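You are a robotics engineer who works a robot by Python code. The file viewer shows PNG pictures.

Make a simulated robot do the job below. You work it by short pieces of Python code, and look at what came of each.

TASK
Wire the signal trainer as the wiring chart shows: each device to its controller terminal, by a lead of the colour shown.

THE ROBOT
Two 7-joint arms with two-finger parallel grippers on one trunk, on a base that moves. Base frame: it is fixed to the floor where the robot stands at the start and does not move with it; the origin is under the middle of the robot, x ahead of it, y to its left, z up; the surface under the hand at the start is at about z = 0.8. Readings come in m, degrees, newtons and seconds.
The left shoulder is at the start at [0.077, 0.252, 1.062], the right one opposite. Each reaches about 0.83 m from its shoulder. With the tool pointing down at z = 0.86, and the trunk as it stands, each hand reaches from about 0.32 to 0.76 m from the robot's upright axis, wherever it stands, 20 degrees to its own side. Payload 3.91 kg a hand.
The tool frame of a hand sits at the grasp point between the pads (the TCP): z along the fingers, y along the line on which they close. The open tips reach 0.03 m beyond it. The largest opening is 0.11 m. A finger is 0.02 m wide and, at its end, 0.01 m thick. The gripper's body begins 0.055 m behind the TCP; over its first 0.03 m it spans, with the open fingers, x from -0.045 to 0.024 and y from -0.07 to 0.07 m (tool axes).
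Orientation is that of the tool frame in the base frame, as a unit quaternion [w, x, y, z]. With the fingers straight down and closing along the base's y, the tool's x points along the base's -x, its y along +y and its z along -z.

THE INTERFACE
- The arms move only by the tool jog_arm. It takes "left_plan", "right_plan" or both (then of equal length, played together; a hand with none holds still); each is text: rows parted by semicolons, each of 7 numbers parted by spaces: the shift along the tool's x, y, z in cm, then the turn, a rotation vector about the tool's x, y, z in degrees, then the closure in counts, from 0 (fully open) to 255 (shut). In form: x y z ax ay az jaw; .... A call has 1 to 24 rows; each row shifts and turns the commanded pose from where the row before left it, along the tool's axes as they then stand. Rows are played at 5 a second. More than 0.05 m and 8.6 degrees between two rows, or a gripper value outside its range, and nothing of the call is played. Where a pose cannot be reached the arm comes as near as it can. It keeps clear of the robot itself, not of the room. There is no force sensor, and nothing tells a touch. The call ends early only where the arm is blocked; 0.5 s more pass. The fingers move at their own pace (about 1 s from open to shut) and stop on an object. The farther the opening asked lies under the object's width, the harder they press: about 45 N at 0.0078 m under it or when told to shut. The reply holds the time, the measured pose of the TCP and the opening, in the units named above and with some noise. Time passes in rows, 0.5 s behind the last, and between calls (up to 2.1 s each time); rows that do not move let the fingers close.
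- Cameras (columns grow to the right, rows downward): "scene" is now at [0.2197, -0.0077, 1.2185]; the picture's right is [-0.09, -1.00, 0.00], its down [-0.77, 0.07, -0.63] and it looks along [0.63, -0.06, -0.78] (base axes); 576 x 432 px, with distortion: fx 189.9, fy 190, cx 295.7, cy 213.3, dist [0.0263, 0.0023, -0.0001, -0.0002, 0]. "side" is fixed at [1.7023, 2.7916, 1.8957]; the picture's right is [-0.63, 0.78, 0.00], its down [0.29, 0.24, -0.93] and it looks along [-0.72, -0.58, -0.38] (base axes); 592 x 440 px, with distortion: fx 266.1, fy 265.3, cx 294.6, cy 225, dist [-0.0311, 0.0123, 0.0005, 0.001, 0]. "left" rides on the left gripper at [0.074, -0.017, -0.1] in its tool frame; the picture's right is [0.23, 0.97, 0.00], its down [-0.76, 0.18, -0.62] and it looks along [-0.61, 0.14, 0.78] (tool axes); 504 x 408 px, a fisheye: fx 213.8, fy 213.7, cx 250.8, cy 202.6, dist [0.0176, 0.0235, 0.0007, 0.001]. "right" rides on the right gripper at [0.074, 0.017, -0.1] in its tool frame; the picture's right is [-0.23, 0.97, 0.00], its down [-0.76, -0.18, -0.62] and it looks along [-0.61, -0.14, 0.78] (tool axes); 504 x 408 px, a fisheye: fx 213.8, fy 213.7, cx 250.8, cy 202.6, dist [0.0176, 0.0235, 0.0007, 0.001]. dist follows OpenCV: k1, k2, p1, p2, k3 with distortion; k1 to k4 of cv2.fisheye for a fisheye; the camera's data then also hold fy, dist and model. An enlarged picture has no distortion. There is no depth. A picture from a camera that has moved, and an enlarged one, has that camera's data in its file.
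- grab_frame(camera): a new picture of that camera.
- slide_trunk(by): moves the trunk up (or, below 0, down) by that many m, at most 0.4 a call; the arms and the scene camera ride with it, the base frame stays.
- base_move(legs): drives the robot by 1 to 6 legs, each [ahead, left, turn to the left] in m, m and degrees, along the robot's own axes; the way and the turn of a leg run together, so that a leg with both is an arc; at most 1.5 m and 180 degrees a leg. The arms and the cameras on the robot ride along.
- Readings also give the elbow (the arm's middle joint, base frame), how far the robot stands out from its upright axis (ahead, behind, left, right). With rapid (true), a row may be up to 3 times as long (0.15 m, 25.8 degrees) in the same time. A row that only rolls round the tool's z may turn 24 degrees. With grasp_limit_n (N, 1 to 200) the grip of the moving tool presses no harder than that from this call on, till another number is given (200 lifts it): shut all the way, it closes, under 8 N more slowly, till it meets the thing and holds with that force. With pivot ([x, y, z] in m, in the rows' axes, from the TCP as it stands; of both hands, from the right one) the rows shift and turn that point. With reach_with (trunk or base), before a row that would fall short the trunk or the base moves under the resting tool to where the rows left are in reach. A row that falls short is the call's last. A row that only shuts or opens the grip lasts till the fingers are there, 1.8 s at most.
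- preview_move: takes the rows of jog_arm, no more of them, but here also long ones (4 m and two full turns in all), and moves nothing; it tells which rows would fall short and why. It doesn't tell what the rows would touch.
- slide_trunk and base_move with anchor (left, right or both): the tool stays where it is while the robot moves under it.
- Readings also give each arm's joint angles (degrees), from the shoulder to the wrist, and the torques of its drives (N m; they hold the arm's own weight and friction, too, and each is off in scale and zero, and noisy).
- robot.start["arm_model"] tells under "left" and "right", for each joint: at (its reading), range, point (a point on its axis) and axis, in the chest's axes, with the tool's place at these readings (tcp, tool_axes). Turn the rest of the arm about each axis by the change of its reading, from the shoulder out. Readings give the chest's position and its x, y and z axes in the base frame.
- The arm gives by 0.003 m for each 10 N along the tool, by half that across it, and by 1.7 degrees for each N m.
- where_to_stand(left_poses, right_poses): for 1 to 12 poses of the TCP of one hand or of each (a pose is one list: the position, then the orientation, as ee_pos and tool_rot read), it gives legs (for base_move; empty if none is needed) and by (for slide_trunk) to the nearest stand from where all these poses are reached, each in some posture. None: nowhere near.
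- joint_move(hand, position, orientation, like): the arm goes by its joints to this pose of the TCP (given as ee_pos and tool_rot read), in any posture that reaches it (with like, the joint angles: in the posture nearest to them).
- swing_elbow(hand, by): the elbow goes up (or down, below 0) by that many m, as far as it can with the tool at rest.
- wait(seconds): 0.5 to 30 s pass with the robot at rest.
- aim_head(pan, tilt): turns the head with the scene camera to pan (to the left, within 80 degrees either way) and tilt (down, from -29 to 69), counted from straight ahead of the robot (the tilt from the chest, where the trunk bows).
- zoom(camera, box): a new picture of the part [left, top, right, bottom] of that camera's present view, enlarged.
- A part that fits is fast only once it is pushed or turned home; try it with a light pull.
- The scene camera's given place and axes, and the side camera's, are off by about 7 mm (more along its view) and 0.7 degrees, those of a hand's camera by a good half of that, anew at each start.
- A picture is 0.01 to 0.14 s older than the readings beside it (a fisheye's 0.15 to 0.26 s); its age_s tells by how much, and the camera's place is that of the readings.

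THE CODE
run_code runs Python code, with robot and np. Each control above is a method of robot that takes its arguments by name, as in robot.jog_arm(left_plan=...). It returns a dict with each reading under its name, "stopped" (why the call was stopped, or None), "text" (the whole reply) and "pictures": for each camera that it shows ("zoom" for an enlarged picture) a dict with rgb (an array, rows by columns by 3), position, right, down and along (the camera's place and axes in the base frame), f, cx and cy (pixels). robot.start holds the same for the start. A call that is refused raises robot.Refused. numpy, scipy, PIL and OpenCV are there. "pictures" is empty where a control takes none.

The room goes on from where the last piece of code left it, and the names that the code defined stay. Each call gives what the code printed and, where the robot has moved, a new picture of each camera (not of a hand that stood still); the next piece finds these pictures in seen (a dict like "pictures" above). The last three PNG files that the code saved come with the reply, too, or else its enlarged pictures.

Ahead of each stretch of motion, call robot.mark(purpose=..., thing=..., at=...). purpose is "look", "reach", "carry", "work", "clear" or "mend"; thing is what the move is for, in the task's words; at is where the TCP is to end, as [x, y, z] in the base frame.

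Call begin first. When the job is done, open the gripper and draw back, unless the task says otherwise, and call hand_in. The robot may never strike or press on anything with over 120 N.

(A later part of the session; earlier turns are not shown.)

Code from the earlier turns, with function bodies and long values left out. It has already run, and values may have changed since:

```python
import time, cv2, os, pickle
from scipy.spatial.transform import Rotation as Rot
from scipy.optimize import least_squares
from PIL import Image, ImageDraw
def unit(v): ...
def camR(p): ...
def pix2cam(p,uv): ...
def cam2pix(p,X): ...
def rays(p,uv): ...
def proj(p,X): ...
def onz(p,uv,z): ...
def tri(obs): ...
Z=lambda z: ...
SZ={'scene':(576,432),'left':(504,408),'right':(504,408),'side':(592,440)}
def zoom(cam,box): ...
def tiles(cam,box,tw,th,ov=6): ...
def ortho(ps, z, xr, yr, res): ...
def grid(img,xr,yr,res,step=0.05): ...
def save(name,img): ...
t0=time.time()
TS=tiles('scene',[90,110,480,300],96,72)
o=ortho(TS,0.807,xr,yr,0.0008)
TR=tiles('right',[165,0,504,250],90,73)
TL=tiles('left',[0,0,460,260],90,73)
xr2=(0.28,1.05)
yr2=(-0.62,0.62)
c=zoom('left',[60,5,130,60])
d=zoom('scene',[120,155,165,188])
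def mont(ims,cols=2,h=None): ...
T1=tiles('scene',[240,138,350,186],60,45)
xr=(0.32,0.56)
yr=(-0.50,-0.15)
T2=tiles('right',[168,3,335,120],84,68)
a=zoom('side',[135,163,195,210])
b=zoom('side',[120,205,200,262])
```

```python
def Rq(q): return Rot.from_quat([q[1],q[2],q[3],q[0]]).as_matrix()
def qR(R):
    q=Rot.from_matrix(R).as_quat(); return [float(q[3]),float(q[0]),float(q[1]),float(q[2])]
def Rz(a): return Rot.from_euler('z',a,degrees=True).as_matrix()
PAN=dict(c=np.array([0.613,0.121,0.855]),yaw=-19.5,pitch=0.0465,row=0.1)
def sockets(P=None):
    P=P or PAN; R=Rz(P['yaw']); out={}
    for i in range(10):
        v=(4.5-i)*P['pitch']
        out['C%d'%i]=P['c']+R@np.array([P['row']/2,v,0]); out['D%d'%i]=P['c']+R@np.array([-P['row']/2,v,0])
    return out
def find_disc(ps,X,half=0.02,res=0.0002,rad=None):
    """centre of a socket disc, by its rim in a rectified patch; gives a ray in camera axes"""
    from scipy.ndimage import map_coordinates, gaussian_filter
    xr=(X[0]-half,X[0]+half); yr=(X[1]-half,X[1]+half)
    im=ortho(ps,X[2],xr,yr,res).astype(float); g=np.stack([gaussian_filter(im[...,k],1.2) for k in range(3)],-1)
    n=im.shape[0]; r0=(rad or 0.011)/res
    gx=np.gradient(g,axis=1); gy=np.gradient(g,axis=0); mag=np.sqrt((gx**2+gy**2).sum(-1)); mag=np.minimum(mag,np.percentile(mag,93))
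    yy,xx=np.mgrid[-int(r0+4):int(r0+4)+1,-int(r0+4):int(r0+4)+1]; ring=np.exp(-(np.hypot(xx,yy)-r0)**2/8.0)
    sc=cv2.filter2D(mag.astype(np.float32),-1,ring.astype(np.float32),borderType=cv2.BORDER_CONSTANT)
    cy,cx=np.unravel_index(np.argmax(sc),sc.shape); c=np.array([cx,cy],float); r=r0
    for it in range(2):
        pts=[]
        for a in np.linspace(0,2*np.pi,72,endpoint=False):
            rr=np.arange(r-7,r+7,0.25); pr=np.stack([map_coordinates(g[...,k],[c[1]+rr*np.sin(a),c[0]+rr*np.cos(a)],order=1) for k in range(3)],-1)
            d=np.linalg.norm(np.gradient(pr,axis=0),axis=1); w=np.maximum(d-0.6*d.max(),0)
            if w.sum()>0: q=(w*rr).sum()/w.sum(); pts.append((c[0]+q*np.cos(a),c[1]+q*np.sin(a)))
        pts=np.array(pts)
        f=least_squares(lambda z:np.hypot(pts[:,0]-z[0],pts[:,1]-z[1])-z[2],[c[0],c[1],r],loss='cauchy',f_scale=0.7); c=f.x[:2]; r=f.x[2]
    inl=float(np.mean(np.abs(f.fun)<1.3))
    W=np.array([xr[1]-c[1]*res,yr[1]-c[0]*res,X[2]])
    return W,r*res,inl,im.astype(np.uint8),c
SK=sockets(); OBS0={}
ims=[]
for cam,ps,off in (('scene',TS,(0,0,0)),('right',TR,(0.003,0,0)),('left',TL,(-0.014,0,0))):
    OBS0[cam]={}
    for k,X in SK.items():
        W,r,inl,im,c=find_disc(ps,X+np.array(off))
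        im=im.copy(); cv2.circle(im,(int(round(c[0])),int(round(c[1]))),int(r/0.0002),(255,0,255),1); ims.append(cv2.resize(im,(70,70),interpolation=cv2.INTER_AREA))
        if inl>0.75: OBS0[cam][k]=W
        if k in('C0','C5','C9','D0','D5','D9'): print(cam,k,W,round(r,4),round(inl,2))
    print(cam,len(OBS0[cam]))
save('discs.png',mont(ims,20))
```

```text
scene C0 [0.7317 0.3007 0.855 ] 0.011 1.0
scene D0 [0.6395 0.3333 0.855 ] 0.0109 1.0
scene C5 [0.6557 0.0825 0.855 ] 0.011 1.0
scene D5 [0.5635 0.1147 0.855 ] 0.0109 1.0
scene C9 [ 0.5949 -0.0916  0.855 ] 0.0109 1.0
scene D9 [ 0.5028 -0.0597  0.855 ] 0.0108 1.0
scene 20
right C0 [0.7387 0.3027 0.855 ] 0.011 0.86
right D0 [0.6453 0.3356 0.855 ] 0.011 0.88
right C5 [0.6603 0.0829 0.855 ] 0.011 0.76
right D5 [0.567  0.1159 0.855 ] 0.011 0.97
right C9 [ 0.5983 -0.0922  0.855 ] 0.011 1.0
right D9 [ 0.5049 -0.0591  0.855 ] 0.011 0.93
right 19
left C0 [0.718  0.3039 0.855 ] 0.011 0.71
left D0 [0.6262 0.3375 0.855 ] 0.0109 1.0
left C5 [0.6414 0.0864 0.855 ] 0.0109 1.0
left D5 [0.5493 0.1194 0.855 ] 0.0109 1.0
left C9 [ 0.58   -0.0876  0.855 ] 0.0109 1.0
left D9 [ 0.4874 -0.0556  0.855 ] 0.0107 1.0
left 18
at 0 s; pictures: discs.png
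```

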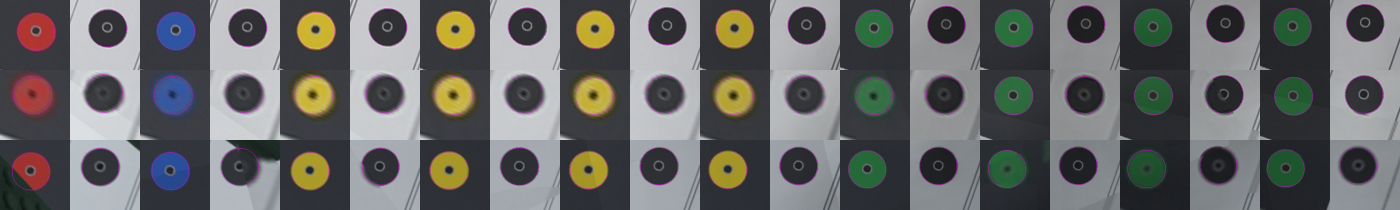

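```python
# ---------- bundle adjustment ----------
SNAP=[]   # dict(cam, pos, R, obs{name: unit ray in camera axes}, stand)
def add_snap(cam,p,pts,stand=0,tag=''):
    R=camR(p); SNAP.append(dict(cam=cam,pos=np.array(p['position'],float),R=R,obs={k:unit((W-p['position'])@R) for k,W in pts.items()},stand=stand,tag=tag))
for cam,ps in (('scene',TS),('right',TR),('left',TL)): add_snap(cam,ps[0],OBS0[cam],0,'start')
CAL={c:np.zeros(6) for c in('scene','left','right')}   # rotvec, shift, in camera axes
def corr(cam,pos,R,c=None):
    c=CAL[cam] if c is None else c
    return pos+R@c[3:], R@Rot.from_rotvec(c[:3]).as_matrix()
def fix(cam,p):
    pos,R=corr(cam,np.array(p['position'],float),camR(p)); q=dict(p); q.update(position=pos,right=R[:,0],down=R[:,1],along=R[:,2]); return q
def bundle(verbose=True):
    global PAN
    cams=['scene','left','right']; n=len(SNAP)
    def unpack(x):
        P=dict(c=x[:3],yaw=x[3],pitch=x[4],row=x[5]); return P,{c:x[6+6*i:12+6*i] for i,c in enumerate(cams)},x[24:].reshape(n,6)
    def res(x,split=False):
        P,C,E=unpack(x); K=sockets(P); out=[]
        for s,e in zip(SNAP,E):
            pos,R=corr(s['cam'],s['pos'],s['R'],C[s['cam']]); pos=pos+e[3:]; R=Rot.from_rotvec(e[:3]).as_matrix()@R
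            X=np.array([K[k] for k in s['obs']])-pos; d=np.array(list(s['obs'].values()))@R.T
            out.append(np.cross(X,d).ravel()/0.0002)
        if split: return out
        for c in cams:
            k=1 if c=='scene' else 0.6
            out+= [C[c][:3]/np.radians(0.5*k),C[c][3:]/(0.006*k)]
        out+=[(E[:,:3]/np.radians(0.1)).ravel(),(E[:,3:]/0.0004).ravel()]
        return np.concatenate(out)
    x0=np.r_[PAN['c'],PAN['yaw'],PAN['pitch'],PAN['row'],np.concatenate([CAL[c] for c in cams]),np.zeros(6*n)]
    f=least_squares(res,x0,x_scale=np.r_[[1e-3]*3,0.1,1e-4,1e-4,[1e-3]*(18+6*n)],loss='soft_l1',f_scale=2.5)
    P,C,E=unpack(f.x); PAN=P; CAL.update(C)
    sd=np.sqrt(np.diag(np.linalg.inv(f.jac.T@f.jac)))
    if verbose:
        print('panel',P['c'],round(P['yaw'],3),round(P['pitch'],5),round(P['row'],5),'sd',sd[:6])
        for i,c in enumerate(cams): print(c,'rot',np.degrees(C[c][:3]),'shift mm',C[c][3:]*1e3,'sd',np.degrees(sd[6+6*i:9+6*i]).round(2),(sd[9+6*i:12+6*i]*1e3).round(1))
        for s,r,e in zip(SNAP,res(f.x,True),E): print(' ',s['cam'],s['tag'],len(s['obs']),'rms mm %.2f'%(0.2*np.sqrt((r**2).sum()/len(s['obs']))),np.degrees(e[:3]).round(2),(e[3:]*1e3).round(1))
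bundle()
# ---------- arm model ----------
AM=robot.start['arm_model']
def fk(h,q,full=False):
    m=AM[h]; R=np.eye(3); t=np.zeros(3); pts=[]; axs=[]
    for i in range(7):
        a=unit(m['axis'][i]); p=np.array(m['point'][i]); pts.append(R@p+t); axs.append(R@a)
        Ri=Rot.from_rotvec(a*np.radians(q[i]-m['at'][i])).as_matrix(); t=R@(p-Ri@p)+t; R=R@Ri
    P=R@np.array(m['tcp'])+t; T=R@np.array(m['tool_axes']).T
    return (P,T,np.array(pts),np.array(axs)) if full else (P,T)
for h in('left','right'):
    P,T,pts,axs=fk(h,np.zeros(7),True); print(h,P,'\n',T,'\n',pts,'\n',axs)
```

```text
panel [0.6126 0.1198 0.8587] -19.34 0.04596 0.09778 sd [0.0038 0.0041 0.0052 0.2069 0.0006 0.0013]
scene rot [0.2318 0.3075 0.0692] shift mm [-2.4403  3.3068 -4.5832] sd [0.12 0.17 0.18] [3.  3.3 3.1]
left rot [-0.6918 -0.1906 -0.2959] shift mm [-4.9371  3.728   2.8136] sd [0.15 0.17 0.18] [3.4 2.8 2.8]
right rot [ 0.1654  0.1287 -0.1692] shift mm [ 1.3626 -3.5835 -2.0242] sd [0.12 0.16 0.18] [3.4 2.8 2.6]
  scene start 20 rms mm 0.06 [-0.01 -0.01 -0.01] [-0.  0.  0.]
  right start 19 rms mm 0.16 [0.   0.02 0.02] [-0.  0. -0.]
  left start 18 rms mm 0.11 [-0.02 -0.07  0.01] [ 0.1 -0.   0. ]
left [ 0.0198  0.252  -0.83  ] 
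 [[-1.      0.     -0.0002]
 [ 0.      1.     -0.0002]
 [ 0.0002 -0.0001 -1.    ]] 
 [[ 0.02    0.182   0.    ]
 [ 0.02    0.252   0.    ]
 [ 0.02    0.252  -0.0998]
 [ 0.0499  0.252  -0.3328]
 [ 0.0199  0.252  -0.431 ]
 [ 0.0198  0.252  -0.64  ]
 [ 0.0198  0.2519 -0.695 ]] 
 [[ 0.     -1.      0.    ]
 [ 1.      0.     -0.    ]
 [ 0.      0.0001  1.    ]
 [-0.     -1.      0.0001]
 [ 0.0001  0.0002  1.    ]
 [-0.     -1.      0.0002]
 [ 0.0002  0.0002  1.    ]]
right [ 0.0197 -0.252  -0.83  ] 
 [[-1.      0.0002 -0.0001]
 [ 0.0002  1.      0.0001]
 [ 0.0001  0.0001 -1.    ]] 
 [[ 0.02   -0.182   0.    ]
 [ 0.02   -0.252   0.    ]
 [ 0.02   -0.252  -0.0998]
 [ 0.0499 -0.252  -0.3327]
 [ 0.0199 -0.252  -0.4311]
 [ 0.0198 -0.252  -0.64  ]
 [ 0.0197 -0.252  -0.695 ]] 
 [[ 0.     -1.      0.    ]
 [-1.      0.      0.    ]
 [-0.      0.0001 -1.    ]
 [-0.     -1.     -0.0001]
 [-0.0001  0.0001 -1.    ]
 [-0.0001 -1.     -0.0001]
 [-0.0001  0.0001 -1.    ]]
at 0 s; pictures: none, as the robot has not moved
```

```python
LIM=np.array(AM['left']['range'])
def rx(a): c,s=np.cos(a),np.sin(a); return np.array([[1,0,0],[0,c,-s],[0,s,c]])
def ry(a): c,s=np.cos(a),np.sin(a); return np.array([[c,0,s],[0,1,0],[-s,0,c]])
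def wrap(a): return (a+180)%360-180
def chest_of(r):
    A=np.array(r['chest axes']).T; u,s,vt=np.linalg.svd(A); return np.array(r['chest position']),u@vt
def chest_at(x,y,hd,z=1.0726,fwd=0.0602,tilt=32.25):
    R=Rz(hd); return np.array([x,y,0])+R@np.array([fwd,0,z]),R@ry(np.radians(tilt))
PS=np.radians(np.arange(-180,180,4.0))
def ik_all(h,P,T,ch):
    """all postures (swivel samples) : q (n,7), elbow (n,3) in the base frame"""
    cp,cR=ch; sg=1 if h=='left' else -1
    P=cR.T@(P-cp); T=cR.T@T; S=np.array([0.02,0.252*sg,0]); W=P-0.19*T[:,2]; D=W-S; L=np.linalg.norm(D)
    a=np.array([0.03,0,-0.333]); b=np.array([-0.03,0,-0.307]); la,lb=np.linalg.norm(a),np.linalg.norm(b)
    c=(L*L-la*la-lb*lb)/(2*la*lb)
    if abs(c)>1: return np.zeros((0,7)),np.zeros((0,3))
    q4=np.arccos(c)+np.arctan2(0.03,0.333)+np.arctan2(0.03,0.307)
    w=a+ry(-q4)@b; R0=Rot.align_vectors([D/L],[w/L])[0].as_matrix()
    Rs=Rot.from_rotvec(np.outer(PS,D/L)).as_matrix()@R0
    e=Rot.from_matrix(Rs).as_euler('YXZ',degrees=True)
    Rw=np.transpose(Rs@ry(-q4),(0,2,1))@T@np.diag([-1,1,-1.]); g=Rot.from_matrix(Rw).as_euler('ZYZ',degrees=True)
    el=(Rs@a+S)@cR.T+cp; Q=[];E=[]
    for e_ in (e,np.c_[e[:,0]+180,180-e[:,1],e[:,2]+180]):
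        for g_ in (g,np.c_[g[:,0]+180,-g[:,1],g[:,2]+180]):
            Q.append(wrap(np.c_[-e_[:,0],sg*e_[:,1],sg*e_[:,2],np.full(len(e),np.degrees(q4)),sg*g_[:,0],-g_[:,1],sg*g_[:,2]])); E.append(el)
    return np.vstack(Q),np.vstack(E)
def margin(Q): return np.minimum(Q-LIM[:,0],LIM[:,1]-Q).min(1)
def best_ik(h,P,T,ch,zmin=0.98,like=None):
    Q,E=ik_all(h,P,T,ch)
    if len(Q)==0: return -99,None,None
    m=margin(Q); sg=1 if h=='left' else -1
    ec=(E-ch[0])@ch[1]; m=np.where((E[:,2]>zmin)&(ec[:,1]*sg>0.17),m,-98)
    m=np.minimum(m,Q[:,3]-15)
    sc=np.minimum(m,25) - (0 if like is None else 0.1*np.linalg.norm(Q-like,axis=1))
    i=np.argmax(sc if like is not None else m); return m[i],Q[i],E[i]
import warnings; warnings.filterwarnings('ignore')
r=robot.start
for h in('left','right'):
    print(best_ik(h,np.array(r[h+'_ee_pos']),Rq(r[h+'_tool_rot']),chest_of(r),like=np.array(r[h+'_joint angles'])))
def tool_pick(az,th):
    """fingers lean by th from the vertical towards azimuth az, camera on top"""
    d=Rz(az)@np.array([1,0,0.]); t=np.radians(th); z=np.sin(t)*d+np.array([0,0,-np.cos(t)]); x=np.cos(t)*d+np.array([0,0,np.sin(t)])
    return np.c_[x,np.cross(z,x),z]
def tool_ins(az,th):
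    """fingers point down and towards az, leaning 90-th, camera underneath"""
    d=Rz(az)@np.array([1,0,0.]); t=np.radians(90-th); z=np.sin(t)*d+np.array([0,0,-np.cos(t)]); x=-np.cos(t)*d+np.array([0,0,-np.sin(t)])
    return np.c_[x,np.cross(z,x),z]
def p2b(u,v,z=0): X=PAN['c']+Rz(PAN['yaw'])@np.array([u,v,0]); return np.array([X[0],X[1],z])
def b2p(X): X=np.asarray(X,float); return (Rz(-PAN['yaw'])@(np.r_[X[:2],0]-PAN['c']))[:2]
PL={'GA':(0.80,0.46,0),'GB':(0.82,0.115,95),'R':(1.0,0.015,10),'YA':(0.965,-0.115,-15),'YB':(0.635,-0.21,-160),'GC':(0.84,-0.34,-55),'YC':(0.725,-0.29,70),'GD':(0.615,-0.375,22),'B':(0.545,-0.32,-27),'YD':(0.468,-0.195,85)}
print('robot',b2p([0,0]),{k:b2p(v[:2]).round(2).tolist() for k,v in PL.items()})
SK=sockets()
def report(x,y,hd,th=55):
    ch=chest_at(x,y,hd)
    for h in('left','right'):
        s=''
        for k,(px,py,az) in PL.items():
            T=tool_pick(az,th); s+='%s %d  '%(k,best_ik(h,np.array([px,py,0.812])-0.03*T[:,2],T,ch)[0])
        print(' ',h,s)
        for az in ((0,-45,-90) if h=='left' else (0,45,90)):
            T=tool_ins(PAN['yaw']+az,th); print('     ins az',az,[int(best_ik(h,SK[k]+[0,0,0.012]-0.03*T[:,2],T,ch)[0]) for k in('C0','C3','C6','C9','D0','D3','D6','D9')])
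print('start'); report(0,0,0)
for u,v in((-0.45,-0.1),(-0.42,0.0),(-0.45,-0.25)):
    X=p2b(u,v); print(u,v,X); report(X[0],X[1],PAN['yaw'])
```

```text
(np.float64(16.694852422462873), array([ 153.3051,   19.709 , -100.2079,   78.0566,  118.3235,  -96.8593,   57.4263]), array([0.3578, 0.3361, 1.2242]))
(np.float64(12.320695084718864), array([  -3.3263,  134.6793,   57.9021,   87.1778,  125.0939, -102.0434,   34.9265]), array([ 0.2376, -0.4713,  1.2578]))
robot [-0.5384 -0.3159] {'GA': [0.06, 0.38], 'GB': [0.2, 0.06], 'R': [0.4, 0.03], 'YA': [0.41, -0.1], 'YB': [0.13, -0.3], 'GC': [0.37, -0.36], 'YC': [0.24, -0.35], 'GD': [0.17, -0.47], 'B': [0.08, -0.44], 'YD': [-0.03, -0.34]}
start
  left GA 40  GB -99  R -99  YA -99  YB -99  GC -99  YC -99  GD -99  B -98  YD -99  
     ins az 0 [54, 50, 46, 28, 43, 28, 24, 31]
     ins az -45 [28, 51, 51, 36, 48, 45, 34, 33]
     ins az -90 [-99, -99, 33, 26, 17, 37, 45, 42]
  right GA -99  GB -99  R -99  YA -99  YB -99  GC -99  YC 14  GD 38  B 15  YD 33  
     ins az 0 [-99, -99, 20, 31, -99, -98, 17, 26]
     ins az 45 [-99, -98, 36, 33, -99, -98, 34, 16]
     ins az 90 [-99, -98, 40, 48, -99, 17, 43, 27]
-0.45 -0.1 [0.1549 0.1744 0.    ]
  left GA 17  GB -99  R -99  YA -99  YB -99  GC -99  YC -99  GD -99  B -98  YD -99  
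     ins az 0 [8, 10, 23, 19, -9, -7, 8, 14]
     ins az -45 [21, 15, 20, 34, 3, -4, 2, 20]
     ins az -90 [41, 35, 37, 38, 23, 14, 16, 29]
  right GA -99  GB -99  R -99  YA -99  YB -99  GC 30  YC -99  GD 50  B 10  YD 39  
     ins az 0 [-98, -98, 30, 14, -98, -98, 18, -2]
     ins az 45 [-98, 24, 26, 16, -98, 21, 9, -2]
     ins az 90 [-98, 28, 42, 35, -98, 30, 21, 13]
-0.42 0.0 [0.2163 0.2588 0.    ]
  left GA 4  GB -99  R -99  YA -99  YB -99  GC -99  YC -99  GD -99  B -99  YD -99  
     ins az 0 [2, 13, 23, -98, -15, -1, 16, -98]
     ins az -45 [9, 12, 25, 17, -8, -5, 10, -98]
     ins az -90 [30, 29, 38, 23, 9, 8, 19, 23]
  right GA -98  GB -99  R 19  YA 35  YB 6  GC 48  YC -99  GD 59  B 12  YD 41  
     ins az 0 [-98, 23, 13, 2, -98, 16, -1, -15]
     ins az 45 [17, 25, 12, 9, -98, 10, -5, -8]
     ins az 90 [23, 38, 29, 30, 23, 19, 8, 9]
-0.45 -0.25 [0.1052 0.0329 0.    ]
  left GA 38  GB -99  R 17  YA 20  YB -99  GC -99  YC -99  GD -99  B -98  YD -99  
     ins az 0 [21, 9, 9, 21, 5, -9, -8, 6]
     ins az -45 [40, 22, 15, 19, 24, 5, -3, 1]
     ins az -90 [36, 41, 36, 37, 41, 25, 14, 15]
  right GA -99  GB -99  R -99  YA -99  YB -99  GC -99  YC 22  GD 37  B 11  YD 31  
     ins az 0 [-99, -99, -98, 28, -99, -98, -98, 20]
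     ins az 45 [-99, -98, 22, 28, -99, -98, 19, 11]
     ins az 90 [-99, -98, 26, 43, -99, -98, 28, 22]
at 0 s; pictures: none, as the robot has not moved
```

```python
a=zoom('left',[125,125,195,182]); b=zoom('left',[305,160,375,217]); c=zoom('right',[135,175,205,232]); d=zoom('right',[310,142,380,199])
def toolpose(r,h): return np.array(r[h+'_ee_pos']),Rq(r[h+'_tool_rot'])
FZ0={'left':(a,b),'right':(c,d)}
ims=[]
for h,p in (('left',a),('left',b),('right',c),('right',d)):
    P,T=toolpose(robot.start,h); im=p['rgb'].copy(); q=fix(h,p); print(p['f'],p['cx'],p['cy'],p['position'])
    for sy in(-1,1):
        for sx in(-1,1):
            for w in(0,0.01):
                for z in(0.03,):
                    uv=proj(q,P+T@np.array([0.01*sx,sy*(0.055+w),z]))[0]; cv2.drawMarker(im,(int(uv[0]),int(uv[1])),(255,0,255) if w==0 else (255,255,0),cv2.MARKER_CROSS,9,1)
    ims.append((255*(im/255.)**0.6).astype(np.uint8))
save('f.png',mont(ims))
```

```text
1189.4 822.0 564.2 [0.4702 0.0764 1.1859]
1262.4 -327.0 346.9 [0.4702 0.0764 1.1859]
1317.0 790.0 245.8 [ 0.4212 -0.3038  1.2491]
1205.6 -341.9 460.5 [ 0.4212 -0.3038  1.2491]
at 0 s; pictures: f.png
```

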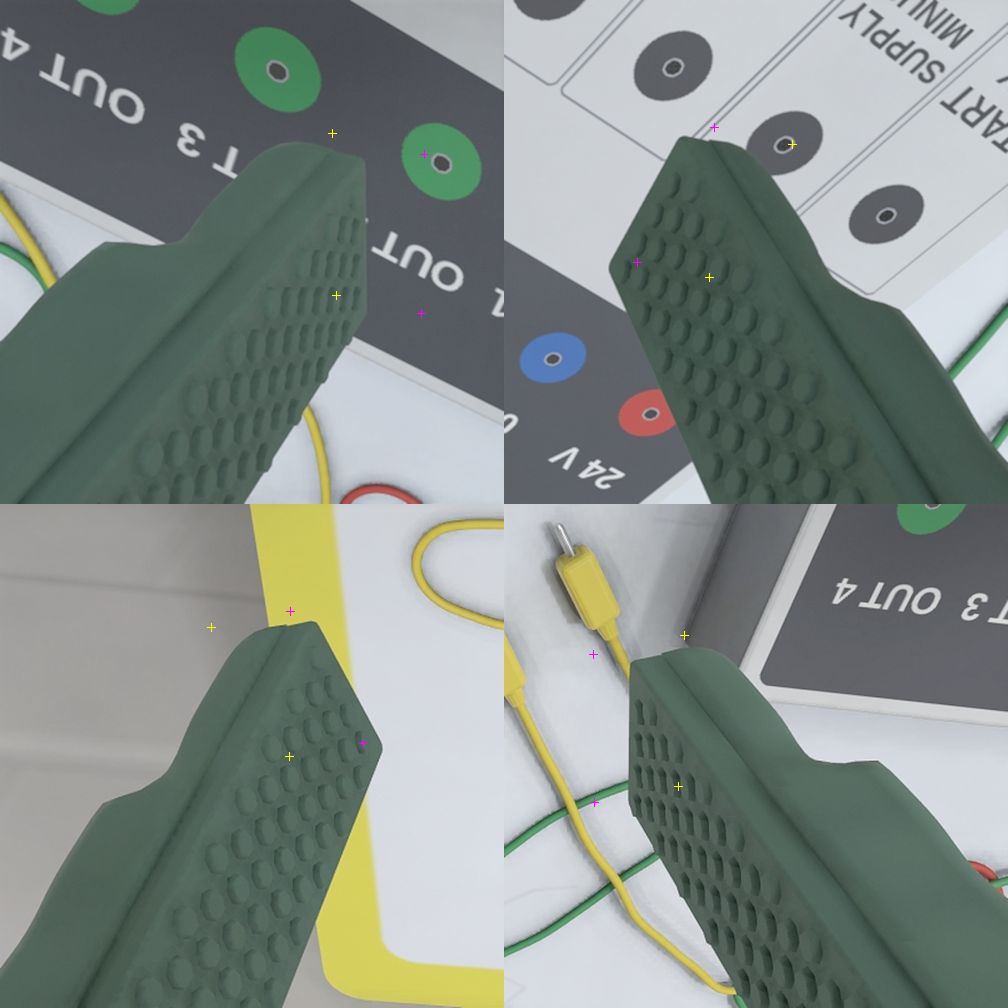

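```python
for i in range(5):
    r=robot.grab_frame(camera='left'); p=r['pictures']['left']
    print(r.get('t'),r.get('left_ee_pos'),r.get('left_tool_rot'),r.get('left_opening'),p['position'],p['along'],r.get('robot x, y, heading'))
print(r['text'])
print(np.array(robot.start['chest position'])+np.array(robot.start['chest axes']).T@np.array(AM['left']['tcp']),np.array(robot.start['chest position'])+np.array(robot.start['chest axes']).T@np.array(AM['right']['tcp']))
print(open('now.json').read()[:600] if False else '', [a for a in dir(robot) if not a.startswith('_')])
pv=robot.preview_move(left_plan='0 0 5 0 0 0 0; 0 0 0 0 0 90 0; 0 0 0 0 0 80 0')
print(pv['text'], pv.keys())
```

```text
None None None None [0.4702 0.0764 1.1859] [ 0.6068  0.1409 -0.7823] None
None None None None [0.4702 0.0764 1.1859] [ 0.6068  0.1409 -0.7823] None
None None None None [0.4702 0.0764 1.1859] [ 0.6068  0.1409 -0.7823] None
None None None None [0.4702 0.0764 1.1859] [ 0.6068  0.1409 -0.7823] None
None None None None [0.4702 0.0764 1.1859] [ 0.6068  0.1409 -0.7823] None
taken
[0.5449 0.0937 1.0848] [ 0.4952 -0.3226  1.148 ]
 ['Refused', 'start']
every row is in reach dict_keys(['stopped', 'text', 'every row is in reach', 'pictures'])
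at 0 s; pictures: scene, side
```

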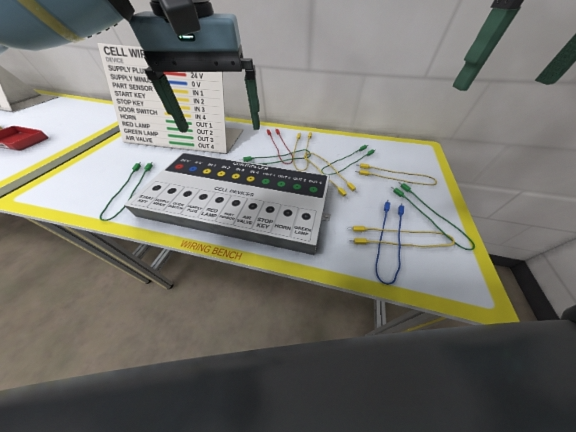

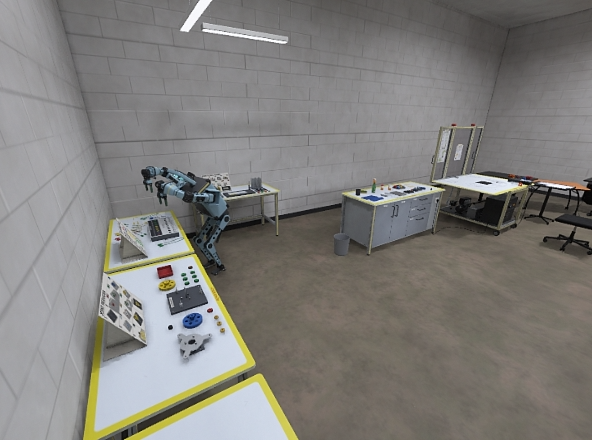

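```python
def orth(M): u,s,vt=np.linalg.svd(M); return u@vt
MR={'left':orth(np.array([[0.2271,0.9738,0],[-0.7614,0.1776,-0.6235],[-0.6072,0.1417,0.7818]]).T),
    'right':orth(np.array([[-0.2271,0.9738,0],[-0.7614,-0.1776,-0.6235],[-0.6072,-0.1417,0.7818]]).T)}
MP={'left':np.array([0.074,-0.0173,-0.1003]),'right':np.array([0.074,0.0173,-0.1003])}
def tool_from_cam(h,p):
    T=camR(p)@MR[h].T; return np.array(p['position'])-T@MP[h],T
FOB=[]  # hand, ray in camera axes, sx, sy, opening
def add_f(h,p,uv,sx,sy,op): FOB.append((h,pix2cam(p,uv)[0],sx,sy,op))
for h,p,uv,sx,sy in [('left',a,(364,160),1,-1),('left',a,(367,315),-1,-1),('left',b,(179,137),1,1),('left',b,(105,268),-1,1),
                     ('right',c,(316,118),1,-1),('right',c,(383,245),-1,-1),('right',d,(127,157),1,1),('right',d,(125,306),-1,1)]:
    add_f(h,p,uv,sx,sy,0.11)
FG=np.array([0.0,0.01,0.03,0.0])   # x centre, half width, tip z, inner offset
def bundle(verbose=True,last=6):
    global PAN,FG
    cams=['scene','left','right']; n=len(SNAP)
    def unpack(x):
        P=dict(c=x[:3],yaw=x[3],pitch=x[4],row=x[5]); return P,{c:x[6+6*i:12+6*i] for i,c in enumerate(cams)},x[24:28],x[28:].reshape(n,6)
    def res(x,split=False):
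        P,C,G,E=unpack(x); K=sockets(P); out=[]
        for s,e in zip(SNAP,E):
            pos,R=corr(s['cam'],s['pos'],s['R'],C[s['cam']]); pos=pos+e[3:]; R=Rot.from_rotvec(e[:3]).as_matrix()@R
            X=np.array([K[k] for k in s['obs']])-pos; d=np.array(list(s['obs'].values()))@R.T
            out.append(np.cross(X,d).ravel()/0.0002)
        fo=[]
        HC={h:corr(h,MP[h],MR[h],C[h]) for h in('left','right')}
        for h,ray,sx,sy,op in FOB:
            pos,R=HC[h]; fo.append(np.cross(np.array([G[0]+sx*G[1],sy*(op/2+G[3]),G[2]])-pos,R@ray)/0.00025)
        out.append(np.concatenate(fo))
        if split: return out
        for c in cams:
            k=1 if c=='scene' else 0.7
            out+= [C[c][:3]/np.radians(0.5*k),C[c][3:]/(0.006*k)]
        out+=[(E[:,:3]/np.radians(0.03)).ravel(),(E[:,3:]/0.0002).ravel(),(G-[0,0.01,0.03,0])/[0.0007,0.001,0.002,0.001]]
        return np.concatenate(out)
    x0=np.r_[PAN['c'],PAN['yaw'],PAN['pitch'],PAN['row'],np.concatenate([CAL[c] for c in cams]),FG,np.zeros(6*n)]
    f=least_squares(res,x0,x_scale=np.r_[[1e-3]*3,0.1,1e-4,1e-4,[1e-3]*(22+6*n)],loss='soft_l1',f_scale=2.5)
    P,C,FG,E=unpack(f.x); PAN=P; CAL.update(C)
    sd=np.sqrt(np.diag(np.linalg.inv(f.jac.T@f.jac)))
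    if verbose:
        print('panel',P['c'],round(P['yaw'],3),round(P['pitch'],5),round(P['row'],5),'sd mm',(sd[:3]*1e3).round(2),'finger',FG*1e3)
        for i,c in enumerate(cams): print(c,'rot',np.degrees(C[c][:3]).round(2),'shift mm',(C[c][3:]*1e3).round(2),'sd',np.degrees(sd[6+6*i:9+6*i]).round(2),(sd[9+6*i:12+6*i]*1e3).round(1))
        rs=res(f.x,True)
        for s,r,e in list(zip(SNAP,rs,E))[-last:]: print(' ',s['cam'],s['tag'],len(s['obs']),'rms mm %.2f'%(0.2*np.sqrt((r**2).sum()/len(s['obs']))),np.degrees(e[:3]).round(2),(e[3:]*1e3).round(1))
        print('  fingers mm',(np.linalg.norm(rs[-1].reshape(-1,3),axis=1)*0.25).round(2))
bundle()
from scipy.spatial import ConvexHull
from scipy.ndimage import gaussian_filter
def fib(n):
    i=np.arange(n)+0.5; ph=np.arccos(1-2*i/n); t=np.pi*(1+5**0.5)*i; return np.c_[np.cos(t)*np.sin(ph),np.sin(t)*np.sin(ph),np.cos(ph)]
_oct=np.array([[x,y,z] for x in(-1,0,1) for y in(-1,0,1) for z in(-1,0,1) if (x,y,z)!=(0,0,0)],float); _oct/=np.linalg.norm(_oct,axis=1)[:,None]
SPH=np.vstack([fib(120),_oct])
DIM=dict(L=0.030,W=0.014,r=0.002,rl=0.008,r1=0.004,r2=0.0028,pl=0.013,pr=0.002)
_ang=np.linspace(0,2*np.pi,24,endpoint=False); _circ=np.c_[np.zeros(24),np.cos(_ang),np.sin(_ang)]
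def plug_parts(D=None):
    """plug axes: x towards the pin, origin in the middle of the body"""
    D=D or DIM; hs=np.array([D['L']/2,D['W']/2,D['W']/2])-D['r']
    sg=np.where(SPH>=0,1,-1); body=np.vstack([sg*hs+SPH*D['r'],np.where(SPH>0,1,-1)*hs+SPH*D['r']])
    rel=np.vstack([_circ*D['r1']+[-D['L']/2,0,0],_circ*D['r2']+[-D['L']/2-D['rl'],0,0]])
    pin=np.vstack([_circ*D['pr']+[D['L']/2,0,0],SPH*D['pr']+[D['L']/2+D['pl']-D['pr'],0,0]])
    return body,rel,pin
def hull_sd(uvh,pts):
    eq=ConvexHull(uvh).equations; return (pts@eq[:,:2].T+eq[:,2]).max(1)
def cscore(rgb,col):
    f=rgb.astype(float); f=np.stack([gaussian_filter(f[...,k],0.8) for k in range(3)],-1); r,g,b=f[...,0],f[...,1],f[...,2]
    if col=='g': return (g-np.maximum(r,b*0.9))/(g+25)/0.42
    if col=='y': return (np.minimum(r,g*1.1)-b)/(r+25)/0.62
    if col=='r': return (r-np.maximum(g,b))/(r+25)/0.6
    if col=='b': return (b-r)/(b+25)/0.6
def contour_pts(rgb,col,lev=0.55):
    s=cscore(rgb,col)-lev; out=[]
    m=(s[:,:-1]*s[:,1:]<0); y,x=np.nonzero(m); out.append(np.c_[x+s[y,x]/(s[y,x]-s[y,x+1]),y])
    m=(s[:-1]*s[1:]<0); y,x=np.nonzero(m); out.append(np.c_[x,y+s[y,x]/(s[y,x]-s[y+1,x])])
    return np.vstack(out)
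def look_at(cam,X,rad,p0=None,maxzoom=6):
    """enlarged picture about the point X"""
    p0=p0 or robot.grab_frame(camera=cam)['pictures'][cam]
    uv=proj(fix(cam,p0),X+SPH*rad); W,H=SZ[cam]; c=(uv.min(0)+uv.max(0))/2
    s=max((uv.max(0)-uv.min(0)).max()/2,min(W,H)/maxzoom/2*0.6)
    return fix(cam,zoom(cam,[c[0]-s,c[1]-s,c[0]+s,c[1]+s]))
def draw_plug(p,X,R,D=None,crop=0.034,size=400,extra=()):
    im=(255*(p['rgb']/255.)**0.8).astype(np.uint8); uv=proj(p,X+SPH*crop); c=(uv.min(0)+uv.max(0))/2; s=(uv.max(0)-uv.min(0)).max()/2; k=size/(2*s)
    A=np.array([[k,0,size/2-k*c[0]],[0,k,size/2-k*c[1]]]); im=cv2.warpAffine(im,A,(size,size),flags=cv2.INTER_CUBIC)
    for part in plug_parts(D):
        q=proj(p,X+part@R.T); q=q[ConvexHull(q).vertices]*k+A[:,2]
        cv2.polylines(im,[np.round(q*16).astype(np.int32)],True,(255,0,255),1,cv2.LINE_AA,4)
    for E in extra:
        q=proj(p,E)[0]*k+A[:,2]; cv2.drawMarker(im,(int(round(q[0])),int(round(q[1]))),(0,255,255),cv2.MARKER_CROSS,9,1)
    return im
def fit_plug(views,col,pose,x0,prior=None,scales=(4,2,1,0.5,0.3),occ=None,dims=None,lev=0.55):
    """pose(x)->(X,R); x in mm and degrees; outline fit in all views"""
    C=[contour_pts(p['rgb'],col,lev) for p in views]; x=np.array(x0,float)
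    for sc in scales:
        X,R=pose(x); D=dims(x) if dims else DIM; body,rel,pin=plug_parts(D); sel=[];mm=[]
        cable=np.vstack([_circ*0.0035+[-D['L']/2-D['rl']+0.0005,0,0],_circ*0.006+[-D['L']/2-D['rl']-0.02,0,0]])
        for p,cpt in zip(views,C):
            dc=(X-p['position']); k=1e3*(dc@p['along'])/p['f']*np.sqrt(unit(dc)@p['along']); mm.append(k)
            sd=np.minimum(hull_sd(proj(p,X+body@R.T),cpt),hull_sd(proj(p,X+rel@R.T),cpt))*k
            ok=(np.abs(sd)<2.5*sc+0.4)&(hull_sd(proj(p,X+pin@R.T),cpt)*k>0.7)&(hull_sd(proj(p,X+cable@R.T),cpt)*k>0)
            for O in (occ or []): ok&=hull_sd(proj(p,O),cpt)*k>0.8
            q=cpt[ok]; sel.append(q[::max(1,len(q)//250)])
        def res(x):
            X,R=pose(x); body,rel,pin=plug_parts(dims(x) if dims else DIM); out=[]
            for p,q,k in zip(views,sel,mm):
                if len(q): out.append(np.minimum(hull_sd(proj(p,X+body@R.T),q),hull_sd(proj(p,X+rel@R.T),q))*k)
            r=np.concatenate(out); r=np.sign(r)*sc*np.sqrt(np.log1p((r/sc)**2))
            return np.r_[r,prior(x)] if prior else r
        f=least_squares(res,x,diff_step=None,max_nfev=15,jac=lambda x:np.array([(res(x+e*0.02)-res(x-e*0.02))/0.04 for e in np.eye(len(x))]).T); x=f.x
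    return x,[len(q) for q in sel],float(np.sqrt(np.mean(f.fun**2)))
P0={c:robot.grab_frame(camera=c)['pictures'][c] for c in('scene','left','right')}
ims=[]
for col,X0,az in (('y',(0.487,-0.198,0.81),85),('b',(0.555,-0.302,0.81),-27),('g',(0.605,-0.358,0.81),22),('y',(0.707,-0.285,0.81),70)):
    X0=np.array(X0); V=[look_at(c,X0,0.035,P0[c]) for c in('scene','right')]
    dims=lambda x:dict(DIM,L=x[4]/1e3,W=x[5]/1e3,r=x[6]/1e3)
    pose=lambda x:(X0+x[:3]/1e3,Rz(az+x[3]))
    x,n,e=fit_plug(V,col,pose,[0,0,0,0,30,14,2],dims=dims,prior=lambda x:(x[4:]-[30,14,2])*0.5)
    print(col,pose(x)[0],az+x[3],x[4:],n,e); ims+=[draw_plug(p,*pose(x),dims(x),size=300) for p in V]
save('fit.png',mont(ims,4))
```

```text
panel [0.6158 0.1245 0.8508] -19.353 0.04681 0.09959 sd mm [1.39 0.54 2.37] finger [-0.0672  9.6702 29.4111  0.4082]
scene rot [0.24 0.33 0.08] shift mm [-4.6   7.51 -6.39] sd [0.08 0.08 0.07] [0.8 1.4 2. ]
left rot [-0.78 -0.23 -0.32] shift mm [-1.24  3.55  5.21] sd [0.11 0.1  0.06] [0.3 1.2 2.1]
right rot [ 0.19  0.13 -0.18] shift mm [-1.62 -3.83 -1.39] sd [0.07 0.06 0.06] [0.3 1.2 2.1]
  scene start 20 rms mm 0.06 [-0. -0. -0.] [-0.  0.  0.]
  right start 19 rms mm 0.16 [ 0.  0. -0.] [-0.  0.  0.]
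  left start 18 rms mm 0.12 [-0.01 -0.01  0.01] [ 0. -0. -0.]
  fingers mm [0.22 0.05 0.03 0.21 0.1  0.14 0.26 0.36]
y [ 0.4789 -0.1959  0.8078] 82.3970980342656 [29.0322 12.2469  2.194 ] [366, 459] 0.13673730962371314
b [ 0.5464 -0.3005  0.8084] -27.735057557985545 [29.1027 11.9433  2.0864] [277, 482] 0.15408345163935433
g [ 0.5998 -0.3587  0.8072] 24.88283906064884 [29.1866 12.4933  2.7999] [389, 459] 0.1104410429104315
y [ 0.7041 -0.2852  0.8094] 69.45209989296124 [29.2356 17.0434  2.516 ] [247, 173] 0.16701037898872545
at 0 s; pictures: fit.png
```

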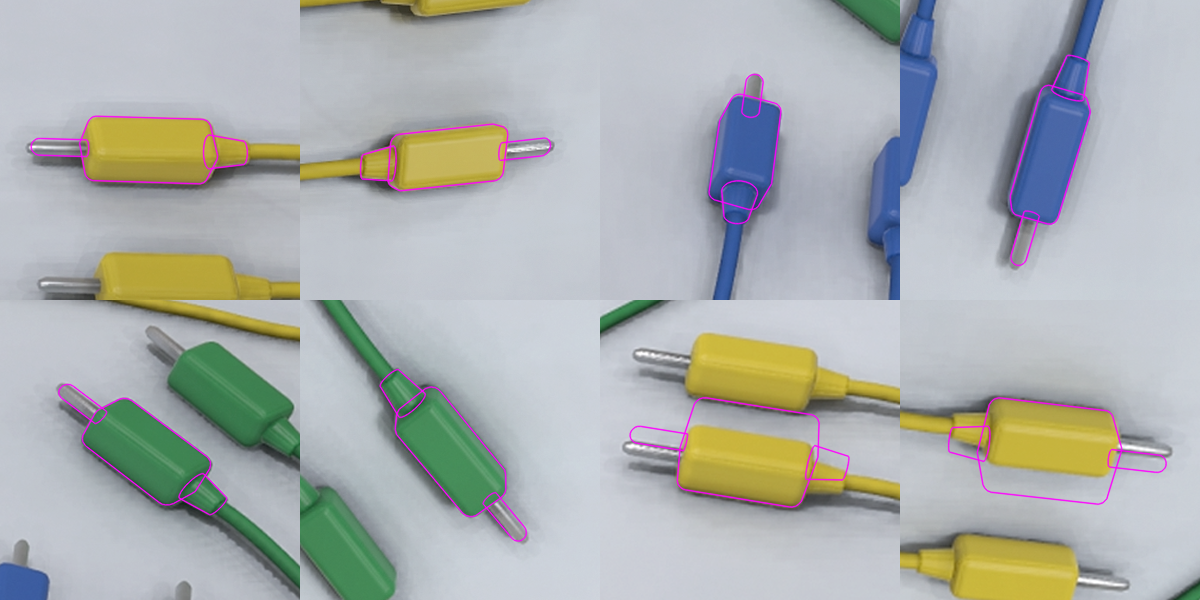

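```python
DIM=dict(L=0.0295,W=0.012,H=0.013,r=0.002,rl=0.008,r1=0.0038,r2=0.0026,pl=0.0135,pr=0.002)
def plug_parts(D=None):
    D=D or DIM; hs=np.array([D['L']/2,D['W']/2,D['H']/2])-D['r']
    body=np.vstack([np.where(SPH>=0,1,-1)*hs+SPH*D['r'],np.where(_oct>0,1,-1)*hs+_oct*D['r'],np.where(_oct>=[0,1e-9,0],1,-1)*hs+_oct*D['r'],np.where(_oct>=[1e-9,0,0],1,-1)*hs+_oct*D['r'],np.where(_oct>=[0,0,1e-9],1,-1)*hs+_oct*D['r']])
    rel=np.vstack([_circ*D['r1']+[-D['L']/2,0,0],_circ*D['r2']+[-D['L']/2-D['rl'],0,0]])
    pin=np.vstack([_circ*D['pr']+[D['L']/2,0,0],SPH*D['pr']+[D['L']/2+D['pl']-D['pr'],0,0]])
    return body,rel,pin
ims=[]
for col,X0,az,cams in (('y',(0.479,-0.196,0.8075),82,('scene','right','left')),('b',(0.5464,-0.3005,0.8075),-27,('scene','right','left')),('g',(0.5998,-0.3587,0.8075),25,('scene','right','left')),('g',(0.80,0.482,0.8075),0,('scene','right','side'))):
    X0=np.array(X0); V=[look_at(c,X0,0.035,P0[c]) for c in cams if c!='side']
    dims=lambda x:dict(DIM,L=x[4]/1e3,W=x[5]/1e3,H=x[6]/1e3,r=x[7]/1e3)
    pose=lambda x:(X0+x[:3]/1e3,Rz(az+x[3]))
    x,n,e=fit_plug(V,col,pose,[0,0,0,0,29.5,12,13,2],dims=dims,prior=lambda x:(x[4:]-[29.5,12,13,2])*0.5,scales=(2,1,0.5,0.3))
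    print(col,pose(x)[0],az+x[3],x[4:],n,e); ims+=[draw_plug(p,*pose(x),dims(x),size=300) for p in V]
save('fit.png',mont(ims,6))
```

```text
y [ 0.4789 -0.1959  0.8076] 82.17915007031517 [29.456  12.1739 13.1516  2.6852] [367, 453, 495] 0.1315759668627424
b [ 0.5465 -0.3005  0.8078] -27.763933856366393 [29.1942 11.9705 12.3645  2.3753] [281, 483, 134] 0.18382891384647654
g [ 0.5997 -0.3587  0.8072] 24.768448328603995 [29.269  12.5359 12.2107  2.7667] [380, 459, 180] 0.15623619686476123
g [0.8004 0.4805 0.8078] -2.2346587869193835 [28.6634 12.1871 12.1123  2.3345] [280, 77] 0.17319818434883633
at 0 s; pictures: fit.png
```

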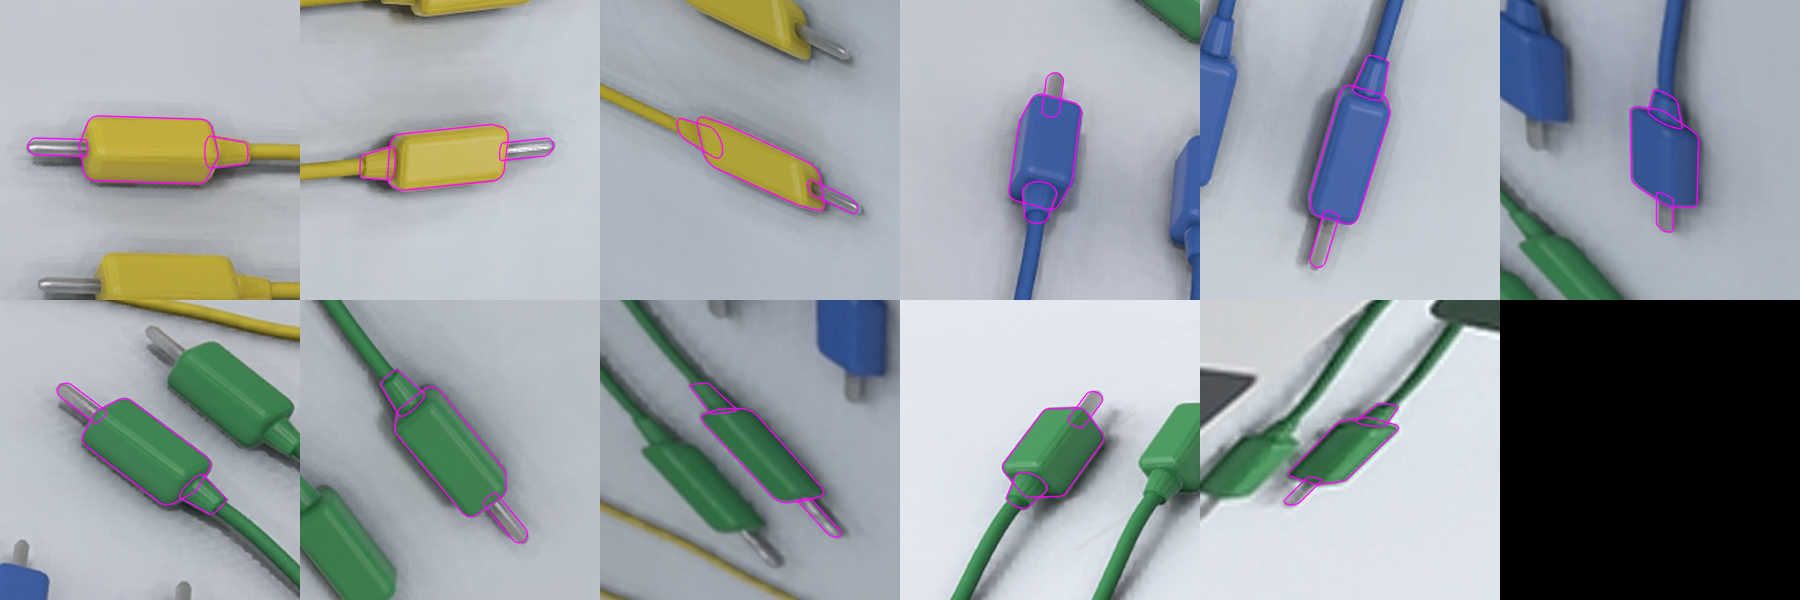

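```python
DIM.update(L=0.0293,W=0.0123,H=0.0123,r=0.0024)
HANDS=('left','right')
RD=dict(robot.start); PIC=dict(P0); LOG=[]
TP={h:tool_from_cam(h,P0[h]) for h in HANDS}      # measured tool poses
JAW={'left':0,'right':0}
T00=np.diag([1.,-1,-1])
def Tof(az,ph,ps=0.0):
    """az: where the camera side points; ph: lean of the fingers towards the camera side; ps: side lean"""
    return Rot.from_euler('ZXY',[az,ps,-ph],degrees=True).as_matrix()@T00
def ang_of(T,near=None):
    az,ps,m=Rot.from_matrix(T@T00).as_euler('ZXY',degrees=True)
    if near is not None: az=near+wrap(az-near)
    return np.array([az,-m,ps])
assert np.allclose(Tof(20,55),tool_pick(20,55)) and np.allclose(Tof(200,-35),tool_ins(20,55))
AZ={'left':180.0,'right':180.0}
TIP=0.0294
def jaw_of(op): return int(round(255*(1-op/0.11)))
def cur(h):
    P,T=TP[h]; return np.r_[P+TIP*T[:,2],ang_of(T,AZ[h]),JAW[h]]
def W(tip,az,ph,jaw,ps=0.0): return np.r_[tip,az,ph,ps,jaw]
def pose_of(w): T=Tof(w[3],w[4],w[5]); return w[:3]-TIP*T[:,2],T
def curve(ws,n=400,rnd=0.35):
    """polyline through the waypoints with rounded corners; the same parameter for both hands"""
    ws=np.array(ws,float); m=len(ws)-1; s=np.linspace(0,m,n*m+1)
    C=np.array([np.interp(s,np.arange(m+1),ws[:,k]) for k in range(7)]).T
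    for i in range(1,m):
        a=ws[i]+(ws[i-1]-ws[i])*rnd; b=ws[i]+(ws[i+1]-ws[i])*rnd; sel=np.abs(s-i)<rnd; t=((s[sel]-i+rnd)/(2*rnd))[:,None]
        C[sel]=(1-t)**2*a+2*t*(1-t)*ws[i]+t*t*b
    return C
def plan(paths,v=0.047,w=8.3,rnd=0.35,ease=True,start=None):
    m=max(len(p) for p in paths.values()); Cs={}
    for h,p in paths.items():
        C=curve([cur(h) if not start else start[h]]+list(p),rnd=rnd)
        Cs[h]=C[np.round(np.linspace(0,len(C)-1,400*m+1)).astype(int)] if len(p)==m else np.array([np.interp(np.linspace(0,1,400*m+1),np.linspace(0,1,len(C)),C[:,k]) for k in range(7)]).T
    cost=np.zeros(400*m)
    for h,C in Cs.items():
        R=Rot.from_euler('ZXY',np.c_[C[:,3],C[:,5],-C[:,4]],degrees=True); z=-R.as_matrix()[:,:,2]; P=C[:,:3]-TIP*z
        cost=np.maximum(cost,np.maximum(np.linalg.norm(np.diff(P,axis=0),axis=1)/v,np.degrees((R[:-1].inv()*R[1:]).magnitude())/w))
    S=np.r_[0,np.cumsum(cost+1e-9)]; tot=S[-1]
    if ease and tot>3:
        N=int(np.ceil(tot+1.0)); st=np.ones(N); st[0]=st[-1]=0.5
    else: N=max(1,int(np.ceil(tot))); st=np.ones(N)
    u=np.interp(np.cumsum(st)/st.sum()*tot,S,np.arange(len(S)))
    return {h:np.array([np.interp(u,np.arange(len(C)),C[:,k]) for k in range(7)]).T for h,C in Cs.items()}
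def rows_of(w0,ws):
    P,T=pose_of(w0); out=[]
    for w in ws:
        P2,T2=pose_of(w); out.append('%.3f %.3f %.3f %.3f %.3f %.3f %d'%(*(T.T@(P2-P)*100),*np.degrees(Rot.from_matrix(T.T@T2).as_rotvec()),int(round(w[6])))); P,T=P2,T2
    return out
def preview(paths,**k):
    pl=plan(paths,**k); N=len(next(iter(pl.values()))); idx=np.unique(np.round(np.linspace(0,N-1,min(N,24))).astype(int))
    r=robot.preview_move(**{h+'_plan':'; '.join(rows_of(cur(h),p[idx])) for h,p in pl.items()})
    print(N,'rows:',r['text']); return pl
def take(r):
    global RD
    RD=r
    for c in('scene','left','right'):
        PIC[c]=r['pictures'][c] if c in r.get('pictures',{}) else robot.grab_frame(camera=c)['pictures'][c]
    for h in HANDS:
        TP[h]=tool_from_cam(h,PIC[h]); AZ[h]=ang_of(TP[h][1],AZ[h])[0]
        LOG.append((h,TP[h][0].copy(),TP[h][1].copy(),np.array(r[h+'_ee_pos']),Rq(r[h+'_tool_rot'])))
def status(hs=HANDS):
    for h in hs: print(h,'tip',cur(h)[:3],'ang',cur(h)[3:6].round(2),'open',RD[h+'_opening'],'q',np.round(RD[h+'_joint angles']).astype(int).tolist(),'elbow z',RD[h+'_elbow'][2])
    print('t',RD['t'],'chest',RD['chest position'],'base',RD['robot x, y, heading'])
def play(pl,quiet=False,**kw):
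    rows={h:rows_of(cur(h),p) for h,p in pl.items()}; N=len(next(iter(pl.values()))); k=int(np.ceil(N/24)); cuts=np.round(np.linspace(0,N,k+1)).astype(int)
    for a,b in zip(cuts[:-1],cuts[1:]):
        r=robot.jog_arm(**{h+'_plan':'; '.join(x[a:b]) for h,x in rows.items()},**kw)
        for h in pl: AZ[h]=pl[h][b-1][3]; JAW[h]=int(round(pl[h][b-1][6]))
        if r['stopped']: print('STOPPED',r['stopped']); print(r['text'][:600]); break
    take(r)
    if not quiet:
        status(list(pl))
        for h in pl: print(h,'miss mm',((cur(h)[:3]-pl[h][-1][:3])*1e3).round(1),'deg',(cur(h)[3:6]-pl[h][-1][3:6]).round(2))
    return r
def go(paths,quiet=False,**k): return play(plan(paths,**k),quiet)
def mark(purpose,thing,w): robot.mark(purpose=purpose,thing=thing,at=[round(float(x),4) for x in pose_of(w)[0]])
def track(h,ws,ch=None,q0=None,show=8):
    """follow a path with the model: best continuous posture, and its worst margin"""
    ch=ch or chest_of(RD); q=np.array(RD[h+'_joint angles'] if q0 is None else q0,float); out=[]
    for w in ws:
        Q,E=ik_all(h,*pose_of(w),ch)
        if not len(Q): out.append((None,None,-99,0)); continue
        m=margin(Q); d=np.linalg.norm(Q-q,axis=1); i=np.argmin(d+2.0*np.maximum(0,15-m)); q=Q[i]; out.append((q,E[i],m[i],d[i]))
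    for o in out[::max(1,len(out)//show)]+out[-1:]:
        print('   ',None if o[0] is None else (o[0].round().astype(int).tolist(),o[1].round(2).tolist(),int(o[2]),int(o[3])))
    return q
ZP=0.8075; TH=55; OPEN=jaw_of(0.027)
def grasp_w(X,az,th=None,jaw=OPEN,a0=0.0055,clear=0.0012):
    th=TH if th is None else th
    d=Rz(az)@np.array([1,0,0.]); h0=-DIM['H']/2+clear+0.0097*np.sin(np.radians(abs(th)))
    return W(X+d*a0+[0,0,h0],az,th,jaw)
g=grasp_w(np.array([0.8004,0.4805,ZP]),-2.2)
pre=g.copy(); pre[:3]+=[-0.025,0,0.045]
mid=W([0.66,0.36,0.98],75,22,OPEN)
pl=preview({'left':[mid,pre]}); track('left',pl['left'])
```

```text
25 rows: every row is in reach
    ([138, 20, -77, 77, 102, -111, 57], [0.39, 0.34, 1.16], 3, 8)
    ([150, 22, -102, 70, 116, -103, 19], [0.36, 0.35, 1.2], 12, 15)
    ([153, 21, -117, 63, 119, -101, -16], [0.36, 0.35, 1.21], 13, 11)
    ([152, 22, -123, 60, 113, -99, -46], [0.36, 0.35, 1.21], 16, 10)
    ([153, 25, -129, 62, 106, -90, -70], [0.36, 0.37, 1.2], 17, 9)
    ([152, 30, -131, 69, 94, -78, -88], [0.35, 0.4, 1.19], 16, 9)
    ([149, 39, -130, 76, 77, -62, -101], [0.33, 0.44, 1.17], 16, 10)
    ([141, 48, -127, 75, 65, -39, -117], [0.31, 0.48, 1.12], 20, 11)
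    ([129, 51, -119, 62, 91, -17, -164], [0.31, 0.49, 1.07], 8, 23)
    ([129, 51, -119, 62, 91, -17, -164], [0.31, 0.49, 1.07], 8, 23)
at 0 s; pictures: scene, side
```

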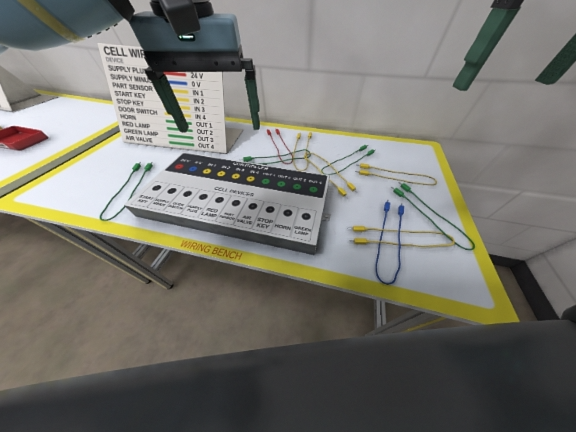

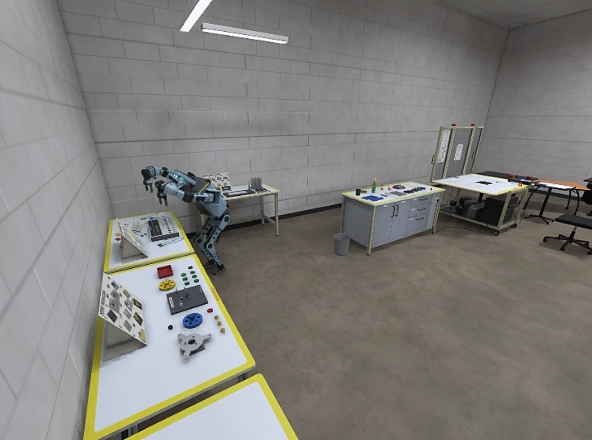

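```python
def finger_boxes(h,op=None):
    P,T=TP[h]; op=RD[h+'_opening'] if op is None else op; out=[]
    for s in(-1,1):
        pts=[[x,s*(op/2+y),z] for x in(-0.0102,0.0102) for y,z in((0,0.0298),(0.0095,0.0298),(0.011,0.005),(0,0.005))]
        out.append(P+np.array(pts)@T.T)
        pts=[[x,s*(op/2+y),z] for x in(-0.0102,0.0102) for y,z in((0,0.008),(0.011,0.008),(0.018,0.002),(0.018,-0.055),(0,-0.055))]
        out.append(P+np.array(pts)@T.T)
    return out
def see_sockets(cam,keys=None,tag='',add=True,show=None,minel=14):
    p0=PIC[cam]; q0=fix(cam,p0); K=sockets(); pts={}; ims=[]; Wd,Hd=SZ[cam]; errs=[]; zs=[]
    for k in (keys or K):
        X=K[k]; uv=proj(q0,X)[0]; d=unit(X-q0['position'])
        if d@q0['along']<0.42 or not(8<uv[0]<Wd-8 and 8<uv[1]<Hd-8) or -d[2]<np.sin(np.radians(minel)): continue
        if cam!='scene':
            P,T=TP[cam]; dt=T.T@d
            if dt[0]/max(dt[2],1e-3)<-0.05/0.047: continue
        z=None
        for y in zs:
            u=proj(y,X+SPH*0.016); hh,ww=y['rgb'].shape[:2]
            if u.min()>0 and u[:,0].max()<ww and u[:,1].max()<hh: z=y
        if z is None:
            z=look_at(cam,X,0.02,p0,maxzoom=3.6); zs.append(z)
        try: Wp,r,inl,im,c=find_disc([z],X,half=0.018)
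        except Exception as e: continue
        ok=inl>0.72 and abs(r-0.0111)<0.0005
        im=im.copy(); cv2.circle(im,(int(round(c[0])),int(round(c[1]))),int(r/0.0002),(255,0,255) if ok else (255,255,255),1); im=cv2.resize(im,(70,70),interpolation=cv2.INTER_AREA); cv2.putText(im,k,(1,10),0,0.35,(0,255,255),1); ims.append(im)
        if ok: pts[k]=unit((Wp-q0['position'])@camR(q0)); errs.append(Wp-X)
    if pts:
        errs=np.array(errs)*1e3; print(cam,'sees',len(pts),'sockets, mean offset mm',errs.mean(0)[:2].round(2),'spread',errs.std(0)[:2].round(2))
        if add and len(pts)>=2: SNAP.append(dict(cam=cam,pos=np.array(p0['position'],float),R=camR(p0),obs=pts,stand=0,tag=tag))
    else: print(cam,'sees no sockets')
    if show and ims: save(show,mont(ims,20))
    return pts
mid=W([0.645,0.27,1.0],105,18,jaw_of(0.06))
pl=preview({'left':[mid,pre,g,pre]})
if 'every row' in robot.preview_move(left_plan='; '.join(rows_of(cur('left'),[mid,pre,g])))['text']:
    mark('reach','plug of a green lead',g)
    go({'left':[mid]})
    see_sockets('left',tag='mid',show='s.png'); bundle()
```

```text
26 rows: every row is in reach
at 0 s; pictures: scene, side
```

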